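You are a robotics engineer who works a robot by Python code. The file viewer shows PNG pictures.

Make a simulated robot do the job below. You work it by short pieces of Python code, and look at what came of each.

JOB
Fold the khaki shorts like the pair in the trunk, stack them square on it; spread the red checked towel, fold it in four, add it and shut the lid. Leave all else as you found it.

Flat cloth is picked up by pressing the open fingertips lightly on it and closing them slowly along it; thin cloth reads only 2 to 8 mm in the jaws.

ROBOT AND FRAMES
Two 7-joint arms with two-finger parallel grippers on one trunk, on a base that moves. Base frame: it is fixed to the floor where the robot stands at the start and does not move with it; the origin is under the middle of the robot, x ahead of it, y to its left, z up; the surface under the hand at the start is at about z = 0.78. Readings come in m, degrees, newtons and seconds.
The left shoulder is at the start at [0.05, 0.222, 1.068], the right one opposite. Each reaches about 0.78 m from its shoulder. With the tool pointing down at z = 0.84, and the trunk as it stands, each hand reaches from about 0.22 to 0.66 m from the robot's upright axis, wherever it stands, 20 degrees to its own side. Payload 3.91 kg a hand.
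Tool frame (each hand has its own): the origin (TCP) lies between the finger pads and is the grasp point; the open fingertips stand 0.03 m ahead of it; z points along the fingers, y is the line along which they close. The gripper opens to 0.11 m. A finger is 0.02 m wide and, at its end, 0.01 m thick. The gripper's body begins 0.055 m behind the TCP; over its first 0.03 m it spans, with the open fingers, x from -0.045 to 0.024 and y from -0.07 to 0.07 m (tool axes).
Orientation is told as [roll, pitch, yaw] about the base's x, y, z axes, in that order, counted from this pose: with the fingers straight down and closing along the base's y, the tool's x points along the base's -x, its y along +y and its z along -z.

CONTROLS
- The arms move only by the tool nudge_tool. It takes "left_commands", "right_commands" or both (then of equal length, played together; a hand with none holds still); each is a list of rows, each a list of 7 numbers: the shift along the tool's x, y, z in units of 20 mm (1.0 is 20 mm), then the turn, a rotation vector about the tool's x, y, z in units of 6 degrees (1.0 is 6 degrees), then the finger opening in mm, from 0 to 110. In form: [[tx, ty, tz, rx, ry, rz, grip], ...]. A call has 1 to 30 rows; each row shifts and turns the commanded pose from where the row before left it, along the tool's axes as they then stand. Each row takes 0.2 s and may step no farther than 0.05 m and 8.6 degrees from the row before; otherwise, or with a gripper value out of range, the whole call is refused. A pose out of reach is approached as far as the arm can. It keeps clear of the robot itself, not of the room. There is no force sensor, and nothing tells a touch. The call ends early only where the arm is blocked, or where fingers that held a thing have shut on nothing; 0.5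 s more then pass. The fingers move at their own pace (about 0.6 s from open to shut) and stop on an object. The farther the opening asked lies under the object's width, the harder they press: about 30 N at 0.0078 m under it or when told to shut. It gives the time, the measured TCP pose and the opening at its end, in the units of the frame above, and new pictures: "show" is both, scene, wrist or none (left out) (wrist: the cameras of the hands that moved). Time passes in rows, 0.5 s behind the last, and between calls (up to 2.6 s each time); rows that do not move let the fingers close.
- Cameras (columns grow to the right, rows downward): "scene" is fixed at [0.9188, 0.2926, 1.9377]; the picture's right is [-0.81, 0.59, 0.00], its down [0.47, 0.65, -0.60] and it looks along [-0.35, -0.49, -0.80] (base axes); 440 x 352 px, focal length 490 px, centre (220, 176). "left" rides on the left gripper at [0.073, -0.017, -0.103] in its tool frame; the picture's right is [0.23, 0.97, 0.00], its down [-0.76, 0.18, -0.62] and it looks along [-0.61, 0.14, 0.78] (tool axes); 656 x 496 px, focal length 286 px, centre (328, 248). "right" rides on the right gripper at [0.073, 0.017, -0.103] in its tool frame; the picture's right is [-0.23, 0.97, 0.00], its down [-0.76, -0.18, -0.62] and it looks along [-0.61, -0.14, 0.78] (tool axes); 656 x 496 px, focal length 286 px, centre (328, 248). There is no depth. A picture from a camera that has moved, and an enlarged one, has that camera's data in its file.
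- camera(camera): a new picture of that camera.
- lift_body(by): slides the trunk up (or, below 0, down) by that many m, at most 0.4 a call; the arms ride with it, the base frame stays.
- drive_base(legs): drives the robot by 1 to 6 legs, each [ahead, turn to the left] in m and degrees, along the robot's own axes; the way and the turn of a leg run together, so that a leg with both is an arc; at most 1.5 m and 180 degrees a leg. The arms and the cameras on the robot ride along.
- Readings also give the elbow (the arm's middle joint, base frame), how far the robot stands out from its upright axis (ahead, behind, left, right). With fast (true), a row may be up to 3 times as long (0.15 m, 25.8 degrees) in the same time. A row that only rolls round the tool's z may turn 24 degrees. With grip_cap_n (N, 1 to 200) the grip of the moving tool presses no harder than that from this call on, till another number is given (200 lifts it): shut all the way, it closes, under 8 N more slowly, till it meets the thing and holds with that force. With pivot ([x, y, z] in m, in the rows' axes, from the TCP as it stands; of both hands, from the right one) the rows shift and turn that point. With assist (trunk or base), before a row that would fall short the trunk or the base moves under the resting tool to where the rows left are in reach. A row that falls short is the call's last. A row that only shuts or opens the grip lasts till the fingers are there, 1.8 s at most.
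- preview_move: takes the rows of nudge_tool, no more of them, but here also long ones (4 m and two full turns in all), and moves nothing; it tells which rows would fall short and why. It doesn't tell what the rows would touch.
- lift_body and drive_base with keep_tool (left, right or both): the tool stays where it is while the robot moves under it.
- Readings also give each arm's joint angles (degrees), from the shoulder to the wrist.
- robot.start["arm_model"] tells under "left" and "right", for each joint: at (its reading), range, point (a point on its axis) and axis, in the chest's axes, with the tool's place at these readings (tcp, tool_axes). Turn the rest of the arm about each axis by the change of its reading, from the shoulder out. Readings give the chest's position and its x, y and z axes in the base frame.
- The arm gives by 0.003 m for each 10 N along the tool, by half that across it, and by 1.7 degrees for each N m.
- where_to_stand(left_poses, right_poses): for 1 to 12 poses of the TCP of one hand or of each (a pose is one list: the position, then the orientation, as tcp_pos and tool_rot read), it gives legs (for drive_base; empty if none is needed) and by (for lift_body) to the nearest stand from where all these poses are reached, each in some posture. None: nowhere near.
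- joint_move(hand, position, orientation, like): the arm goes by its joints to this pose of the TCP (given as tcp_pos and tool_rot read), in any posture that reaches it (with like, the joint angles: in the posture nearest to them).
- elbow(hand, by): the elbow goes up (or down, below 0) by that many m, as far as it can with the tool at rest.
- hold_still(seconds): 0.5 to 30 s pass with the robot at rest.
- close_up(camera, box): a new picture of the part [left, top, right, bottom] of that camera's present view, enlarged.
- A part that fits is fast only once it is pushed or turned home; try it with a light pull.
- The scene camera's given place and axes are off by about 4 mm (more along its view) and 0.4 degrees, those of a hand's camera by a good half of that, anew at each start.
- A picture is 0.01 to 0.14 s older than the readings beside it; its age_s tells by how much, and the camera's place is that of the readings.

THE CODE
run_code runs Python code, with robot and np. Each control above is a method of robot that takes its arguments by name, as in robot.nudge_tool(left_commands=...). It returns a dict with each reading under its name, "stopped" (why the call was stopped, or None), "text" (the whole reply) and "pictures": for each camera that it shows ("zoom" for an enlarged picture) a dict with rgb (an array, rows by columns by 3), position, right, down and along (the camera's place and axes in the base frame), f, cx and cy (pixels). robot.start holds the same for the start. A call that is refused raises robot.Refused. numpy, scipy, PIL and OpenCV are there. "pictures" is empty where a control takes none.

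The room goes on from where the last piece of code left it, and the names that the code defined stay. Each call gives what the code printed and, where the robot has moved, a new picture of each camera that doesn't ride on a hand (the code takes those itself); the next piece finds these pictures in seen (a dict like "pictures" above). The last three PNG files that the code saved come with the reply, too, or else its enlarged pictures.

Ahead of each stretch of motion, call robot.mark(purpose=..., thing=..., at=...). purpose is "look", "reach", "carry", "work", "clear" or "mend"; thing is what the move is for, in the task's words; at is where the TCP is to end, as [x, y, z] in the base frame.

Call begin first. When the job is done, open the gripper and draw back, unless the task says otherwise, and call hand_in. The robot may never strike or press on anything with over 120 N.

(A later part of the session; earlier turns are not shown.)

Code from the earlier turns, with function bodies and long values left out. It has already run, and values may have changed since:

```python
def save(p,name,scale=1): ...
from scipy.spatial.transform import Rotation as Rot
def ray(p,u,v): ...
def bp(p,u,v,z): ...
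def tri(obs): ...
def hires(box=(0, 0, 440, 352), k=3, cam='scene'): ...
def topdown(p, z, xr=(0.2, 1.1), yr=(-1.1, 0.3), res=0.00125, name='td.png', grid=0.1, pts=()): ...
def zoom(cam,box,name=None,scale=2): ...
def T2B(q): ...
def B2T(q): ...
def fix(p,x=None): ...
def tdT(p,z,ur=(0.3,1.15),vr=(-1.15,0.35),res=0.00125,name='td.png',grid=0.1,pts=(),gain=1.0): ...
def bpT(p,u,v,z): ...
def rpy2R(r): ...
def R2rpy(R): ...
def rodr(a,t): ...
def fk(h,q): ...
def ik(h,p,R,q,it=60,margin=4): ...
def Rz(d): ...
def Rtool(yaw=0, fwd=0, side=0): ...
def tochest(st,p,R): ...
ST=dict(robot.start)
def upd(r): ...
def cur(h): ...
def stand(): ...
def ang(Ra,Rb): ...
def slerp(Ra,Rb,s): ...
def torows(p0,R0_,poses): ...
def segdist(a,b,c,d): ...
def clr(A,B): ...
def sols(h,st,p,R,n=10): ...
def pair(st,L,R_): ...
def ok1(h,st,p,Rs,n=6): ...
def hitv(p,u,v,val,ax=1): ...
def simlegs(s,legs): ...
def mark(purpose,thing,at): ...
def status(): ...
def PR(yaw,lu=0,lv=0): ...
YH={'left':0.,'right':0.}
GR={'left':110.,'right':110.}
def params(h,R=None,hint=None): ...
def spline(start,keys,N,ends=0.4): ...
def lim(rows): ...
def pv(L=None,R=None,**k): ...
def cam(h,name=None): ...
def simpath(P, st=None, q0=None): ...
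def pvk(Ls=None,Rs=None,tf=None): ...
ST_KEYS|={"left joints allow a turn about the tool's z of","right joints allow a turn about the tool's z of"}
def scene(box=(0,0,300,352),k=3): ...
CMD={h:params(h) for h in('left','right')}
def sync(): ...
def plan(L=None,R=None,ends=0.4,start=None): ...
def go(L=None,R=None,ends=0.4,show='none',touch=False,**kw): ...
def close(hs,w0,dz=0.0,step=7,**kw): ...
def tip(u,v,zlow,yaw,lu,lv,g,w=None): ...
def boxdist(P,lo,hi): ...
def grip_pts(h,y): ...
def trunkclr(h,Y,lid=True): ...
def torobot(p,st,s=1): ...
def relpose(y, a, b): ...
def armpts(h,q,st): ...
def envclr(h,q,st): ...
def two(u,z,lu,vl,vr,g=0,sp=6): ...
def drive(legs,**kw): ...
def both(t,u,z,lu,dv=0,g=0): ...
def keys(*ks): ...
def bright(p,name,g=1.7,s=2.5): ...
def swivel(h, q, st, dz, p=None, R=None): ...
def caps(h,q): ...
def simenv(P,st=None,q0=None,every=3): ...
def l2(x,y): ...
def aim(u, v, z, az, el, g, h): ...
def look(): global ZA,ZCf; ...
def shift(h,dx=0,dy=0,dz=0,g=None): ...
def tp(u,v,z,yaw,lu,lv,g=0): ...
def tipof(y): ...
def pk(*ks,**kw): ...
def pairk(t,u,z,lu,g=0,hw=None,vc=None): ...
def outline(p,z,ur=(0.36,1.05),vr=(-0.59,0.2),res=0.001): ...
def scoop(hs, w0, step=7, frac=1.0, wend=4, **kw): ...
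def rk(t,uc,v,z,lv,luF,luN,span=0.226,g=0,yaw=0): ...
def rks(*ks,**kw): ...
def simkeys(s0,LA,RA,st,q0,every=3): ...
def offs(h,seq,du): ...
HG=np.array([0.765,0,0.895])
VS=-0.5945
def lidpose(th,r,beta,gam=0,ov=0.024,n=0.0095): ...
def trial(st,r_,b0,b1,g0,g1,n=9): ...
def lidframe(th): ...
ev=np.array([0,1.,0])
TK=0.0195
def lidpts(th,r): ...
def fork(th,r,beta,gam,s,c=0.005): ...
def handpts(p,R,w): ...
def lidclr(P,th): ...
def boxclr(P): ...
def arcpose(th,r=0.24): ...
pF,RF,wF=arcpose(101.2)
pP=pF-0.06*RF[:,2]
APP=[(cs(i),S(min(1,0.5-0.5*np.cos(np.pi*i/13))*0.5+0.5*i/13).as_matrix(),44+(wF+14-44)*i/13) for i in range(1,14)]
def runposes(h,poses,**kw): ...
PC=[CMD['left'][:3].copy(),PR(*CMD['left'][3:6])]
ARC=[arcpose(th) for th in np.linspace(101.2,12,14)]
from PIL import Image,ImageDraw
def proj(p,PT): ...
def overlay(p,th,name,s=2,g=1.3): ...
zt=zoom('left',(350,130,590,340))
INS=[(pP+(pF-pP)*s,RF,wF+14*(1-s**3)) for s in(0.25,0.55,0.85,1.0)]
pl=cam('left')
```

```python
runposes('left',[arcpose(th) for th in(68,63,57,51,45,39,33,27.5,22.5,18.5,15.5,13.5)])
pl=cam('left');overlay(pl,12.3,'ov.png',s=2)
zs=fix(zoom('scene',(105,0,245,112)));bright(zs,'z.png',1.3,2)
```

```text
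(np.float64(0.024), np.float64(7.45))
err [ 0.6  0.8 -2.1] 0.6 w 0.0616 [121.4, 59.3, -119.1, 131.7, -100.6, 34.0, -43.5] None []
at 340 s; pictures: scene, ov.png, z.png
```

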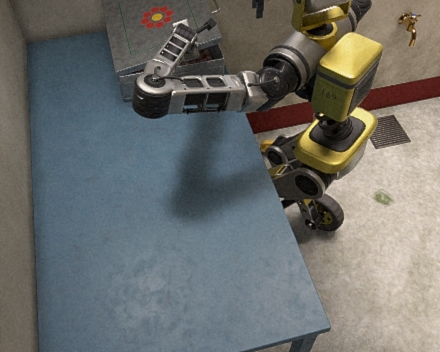

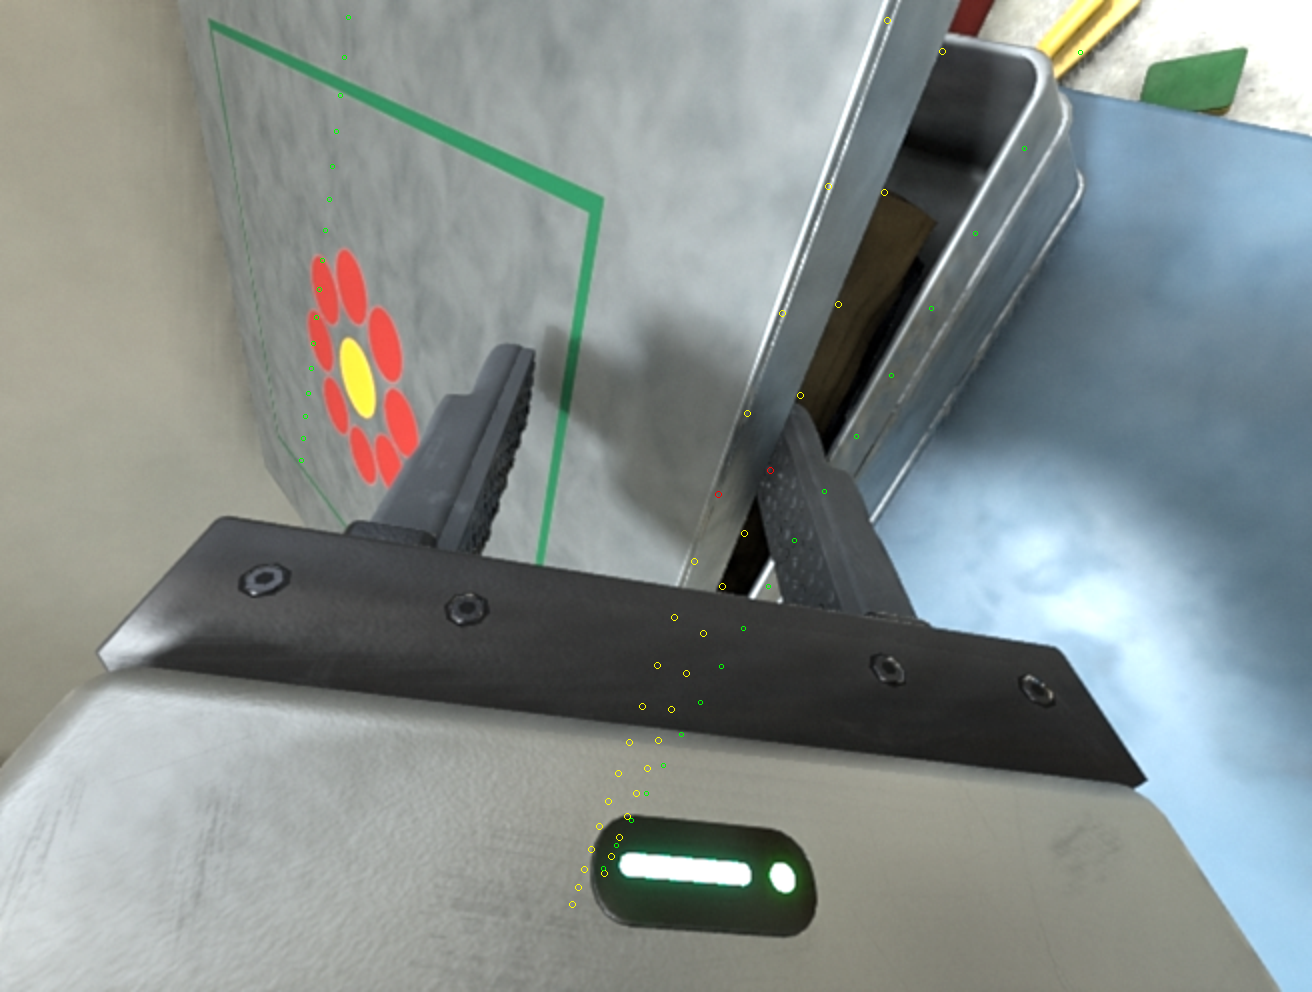

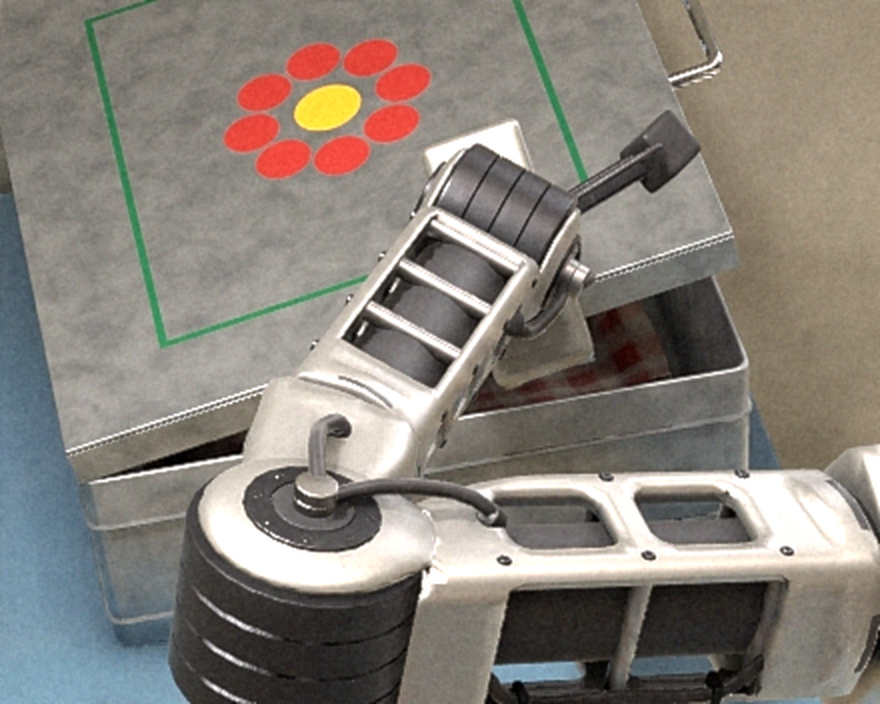

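```python
p,R=cur('left');w=ST['left_gripper_width']
sg=-np.sign(R[2,1]);apex=p+0.03*R[:,2]+sg*w/2*R[:,1]
print('apex',apex.round(4),'R',R.round(2),'cmd',PC[0].round(4),p.round(4))
for xy in [(1030/2,95/2),(940/2,250/2),(860/2,400/2)]: print('rim',bpT(pl,*xy,0.894).round(4))
zq=zoom('left',(340,140,480,280));bright(zq,'zq.png',1.4,1)
```

```text
apex [ 0.5273 -0.6093  0.9283] R [[-0.97 -0.14 -0.18]
 [ 0.03  0.69 -0.72]
 [ 0.22 -0.71 -0.67]] cmd [ 0.5363 -0.6099  0.9723] [ 0.537  -0.6091  0.9702]
rim [ 0.4345 -0.602   0.894 ]
rim [ 0.4713 -0.6024  0.894 ]
rim [ 0.5152 -0.6011  0.894 ]
at 340 s; pictures: zq.png
```

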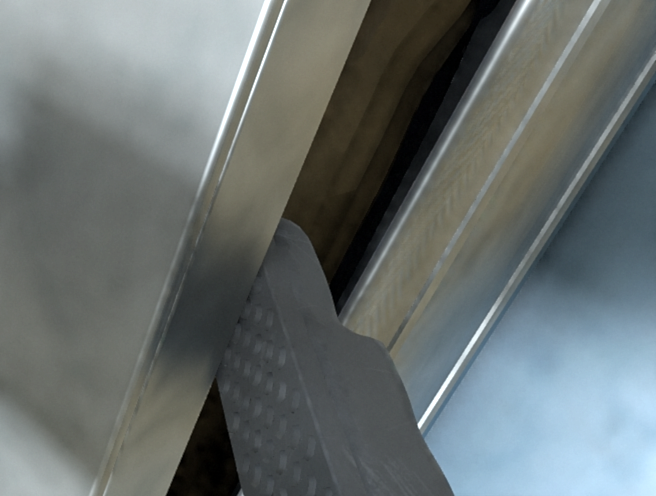

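```python
Rc=PC[1].copy();W=GR['left']
def wedge(v,z,dth,u=0.526):
    Rn=Rot.from_rotvec([0,-np.radians(dth),0]).as_matrix()@Rc
    return np.array([u,v,z+0.002])-0.03*Rn[:,2]-sg*w/2*Rn[:,1],Rn,W
print(wedge(-0.609,0.9,10)[1].round(2))
seq=[(-0.6097,0.924,1.5),(-0.6097,0.916,4),(-0.6095,0.909,6.5),(-0.609,0.9045,8.5),(-0.607,0.903,10),(-0.604,0.902,10),(-0.601,0.901,10),(-0.598,0.900,10),(-0.595,0.8995,10),(-0.591,0.8995,10),(-0.584,0.902,10)]
FIN=[wedge(*s) for s in seq]
print([round(float(boxclr(handpts(*f)[0]-np.array([0,-0.004,0.002]))),4) for f in FIN])
print(robot.preview_move(left_commands=torows(PC[0],PC[1],FIN))['text'])
runposes('left',FIN)
pl=cam('left','l.png')
zs=fix(zoom('scene',(105,0,245,112)));bright(zs,'z.png',1.3,2)
```

```text
[[-1.   -0.03 -0.06]
 [ 0.03  0.69 -0.72]
 [ 0.06 -0.72 -0.69]]
[0.021, 0.0134, 0.0068, 0.0026, 0.0013, 0.0015, 0.0045, 0.005, 0.0061, 0.0093, 0.0167]
every row is in reach
(np.float64(0.0079), np.float64(2.5))
err [ 0.8 -0.6 -0.9] 0.5 w 0.0642 [118.9, 60.7, -119.7, 140.2, -120.4, 42.1, -32.6] None []
at 343 s; pictures: scene, l.png, z.png
```

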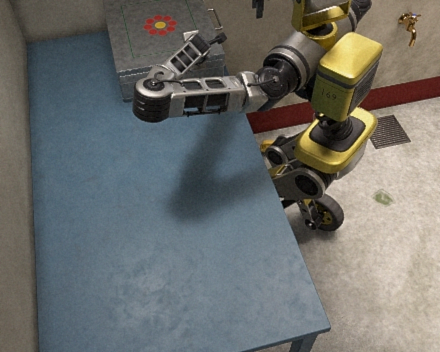

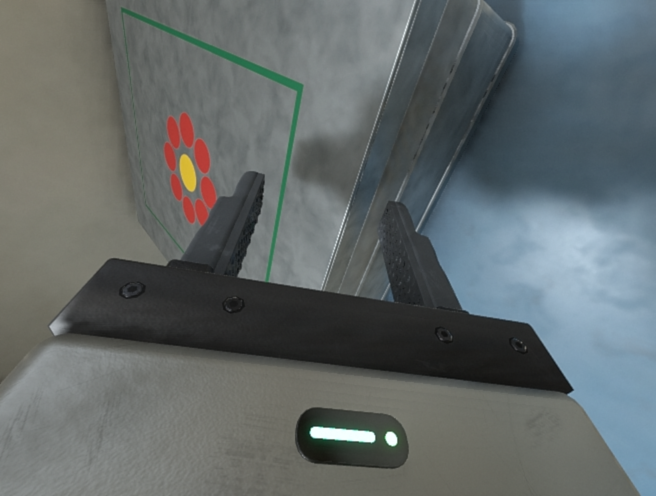

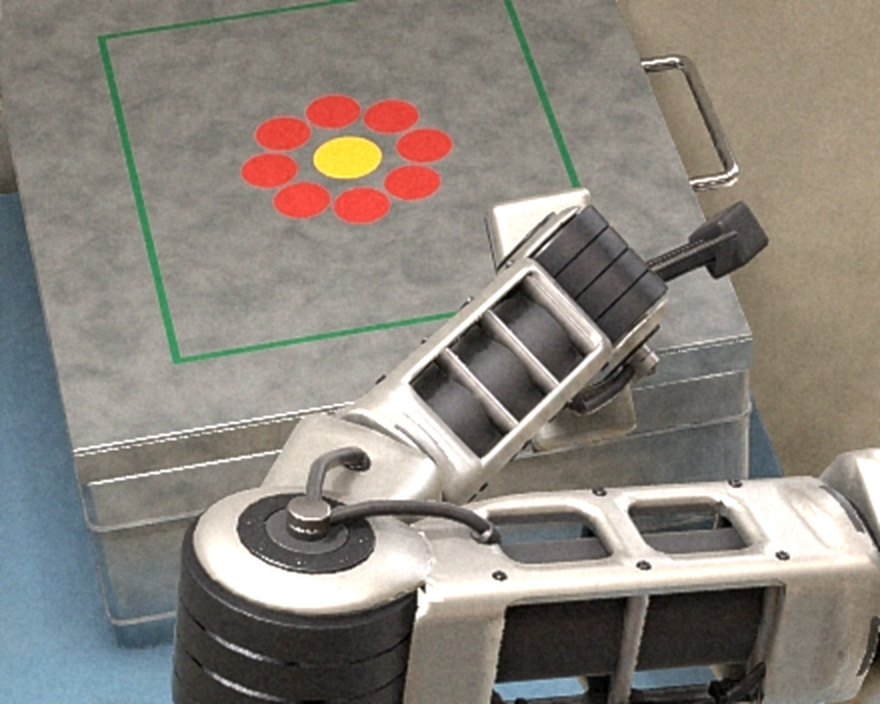

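```python
y=CMD['left'].copy();print(y.round(3),(PC[0]-y[:3]).round(4))
yc=params('left',R=PC[1]);yc[:3]=PC[0];CMD['left']=yc
LA=[(4,tp(0.545,-0.575,0.965,yc[3]+3,-2,-36,68)),(12,tp(0.62,-0.40,1.02,yc[3]+25,0,-10,80))]
c,P=plan(LA,None);print(robot.preview_move(**c)['text'],lim(c['left_commands']))
q=simenv(P,every=3)
print([round(float(min(lidclr(F,0) for F in handpts(y[:3],PR(*y[3:6]),y[6]))),3) for y in P['left']])
```

```text
[  0.529  -0.584   0.946  -0.084  -3.527 -45.946  63.142] [-0.0008  0.0006  0.0009]
every row is in reach (np.float64(0.0296), np.float64(5.25))
3 e0.000 aa0.155 body 0.130 0.113 L [0.201, 0.051, 0.396] R [0.395, 0.139, 0.114] [129, 62, -119, 138, -98, 49, -44] [111, 42, -85, 123, -69, 100, 33]
6 e0.000 aa0.178 body 0.137 0.113 L [0.191, 0.094, 0.439] R [0.395, 0.139, 0.114] [137, 67, -117, 135, -78, 64, -53] [111, 42, -85, 123, -69, 100, 33]
9 e0.000 aa0.234 body 0.152 0.113 L [0.189, 0.164, 0.498] R [0.395, 0.139, 0.114] [146, 77, -116, 132, -67, 86, -54] [111, 42, -85, 123, -69, 100, 33]
12 e0.000 aa0.277 body 0.169 0.113 L [0.202, 0.219, 0.542] R [0.395, 0.139, 0.114] [151, 82, -115, 129, -63, 103, -53] [111, 42, -85, 123, -69, 100, 33]
[0.016, 0.026, 0.04, 0.056, 0.075, 0.087, 0.102, 0.119, 0.138, 0.158, 0.174, 0.186]
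at 343 s; pictures: scene
```

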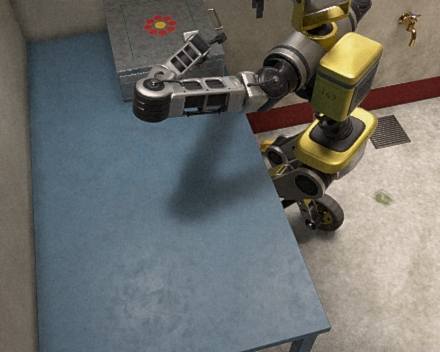

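```python
LA=[(4,tp(0.545,-0.572,0.96,3,-2,-38,68)),(11,tp(0.62,-0.44,0.99,15,0,-22,80))]
mark('clear','trunk lid',LA[-1][1][:3])
go(LA,None)
pl=cam('left','l.png');bright(pl,'l.png',1.3,1)
zs=fix(zoom('scene',(95,0,245,120)));bright(zs,'z.png',1.3,2)
pa=fix(hires((0,0,440,352),2));save(pa,'s.png')
```

```text
left err mm [0.5 0.2 0.3] deg 0.3 w 0.0792 q [141.6, 87.4, -112.1, 133.8, -72.1, 87.8, -63.3]
at 345 s; pictures: scene, l.png, z.png, s.png
```

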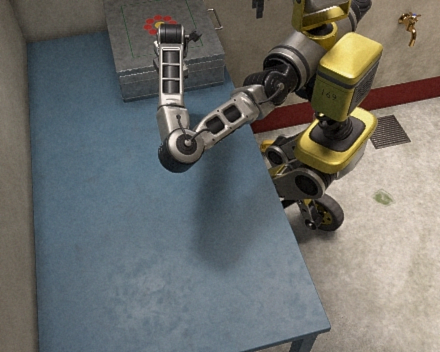

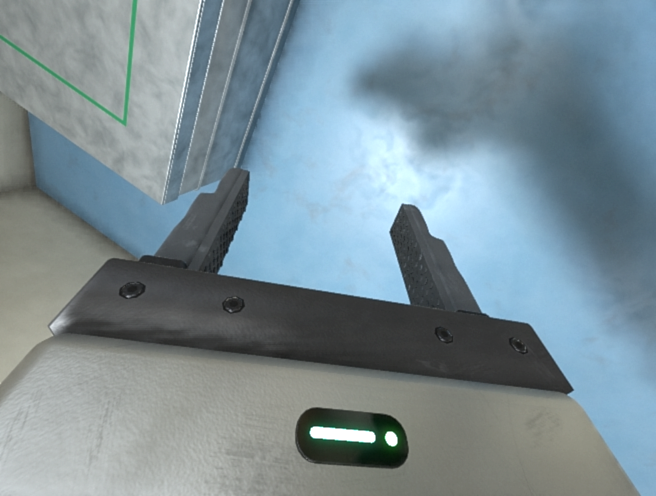

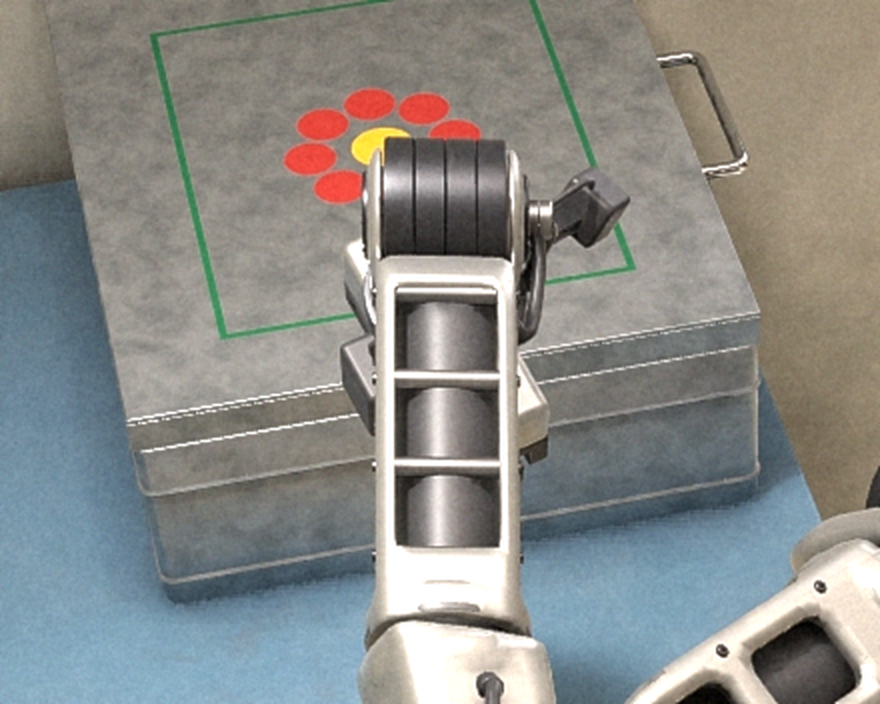

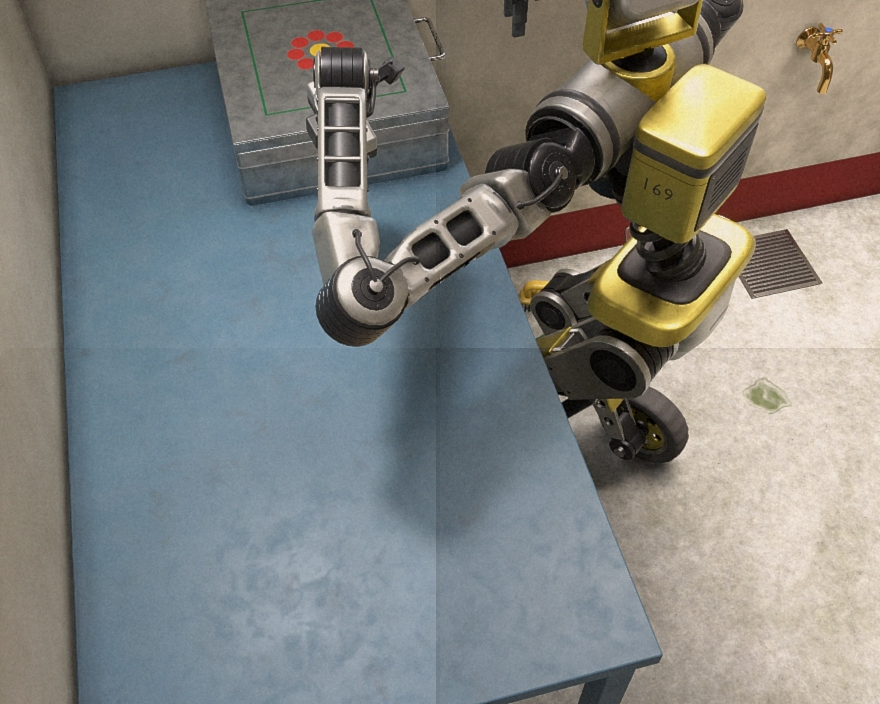

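```python
a=np.asarray(robot.start['pictures']['scene']['rgb']);b=np.asarray(robot.camera(camera='scene')['pictures']['scene']['rgb'])
Image.fromarray(np.hstack([a,b]).astype(np.uint8)).resize((1320,528)).save('cmp.png')
pr=cam('right','r.png');status()
```

```text
left T [ 0.6205 -0.4285  1.0181] z-axis [ 0.   -0.37 -0.93] y-axis [-0.26  0.9  -0.36] w 0.0792 q [141.6, 87.4, -112.1, 133.8, -72.1, 87.8, -63.3]
right T [ 0.2911 -0.6878  1.0102] z-axis [-0.03 -0.07 -1.  ] y-axis [-0.03 -1.    0.07] w 0.0402 q [111.2, 41.7, -85.4, 123.3, -68.8, 100.3, 32.6]
stand [  0.202  -0.346 -52.7     1.072] clock 345.4 trunk [-0.313, 0.169]
at 345 s; pictures: cmp.png, r.png
```

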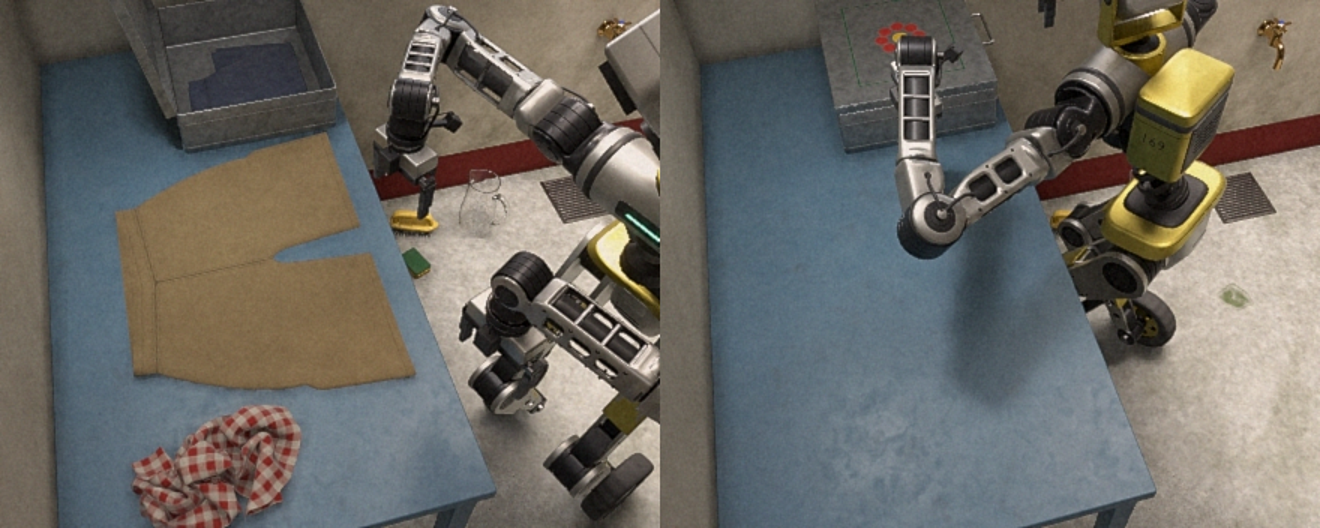

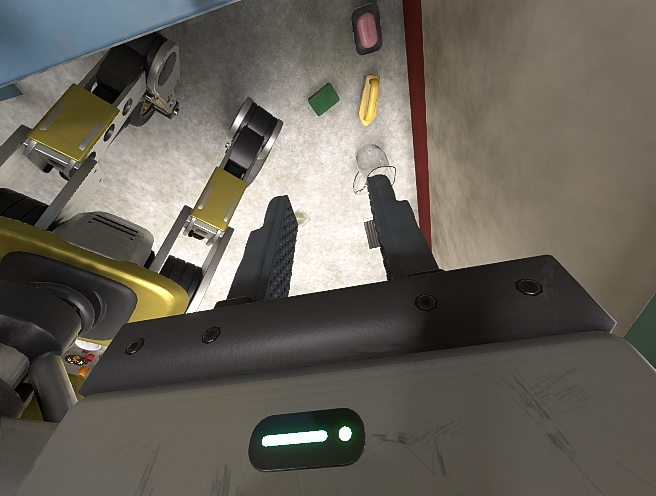

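Request:
hand_in()

```text
Handed in.
```

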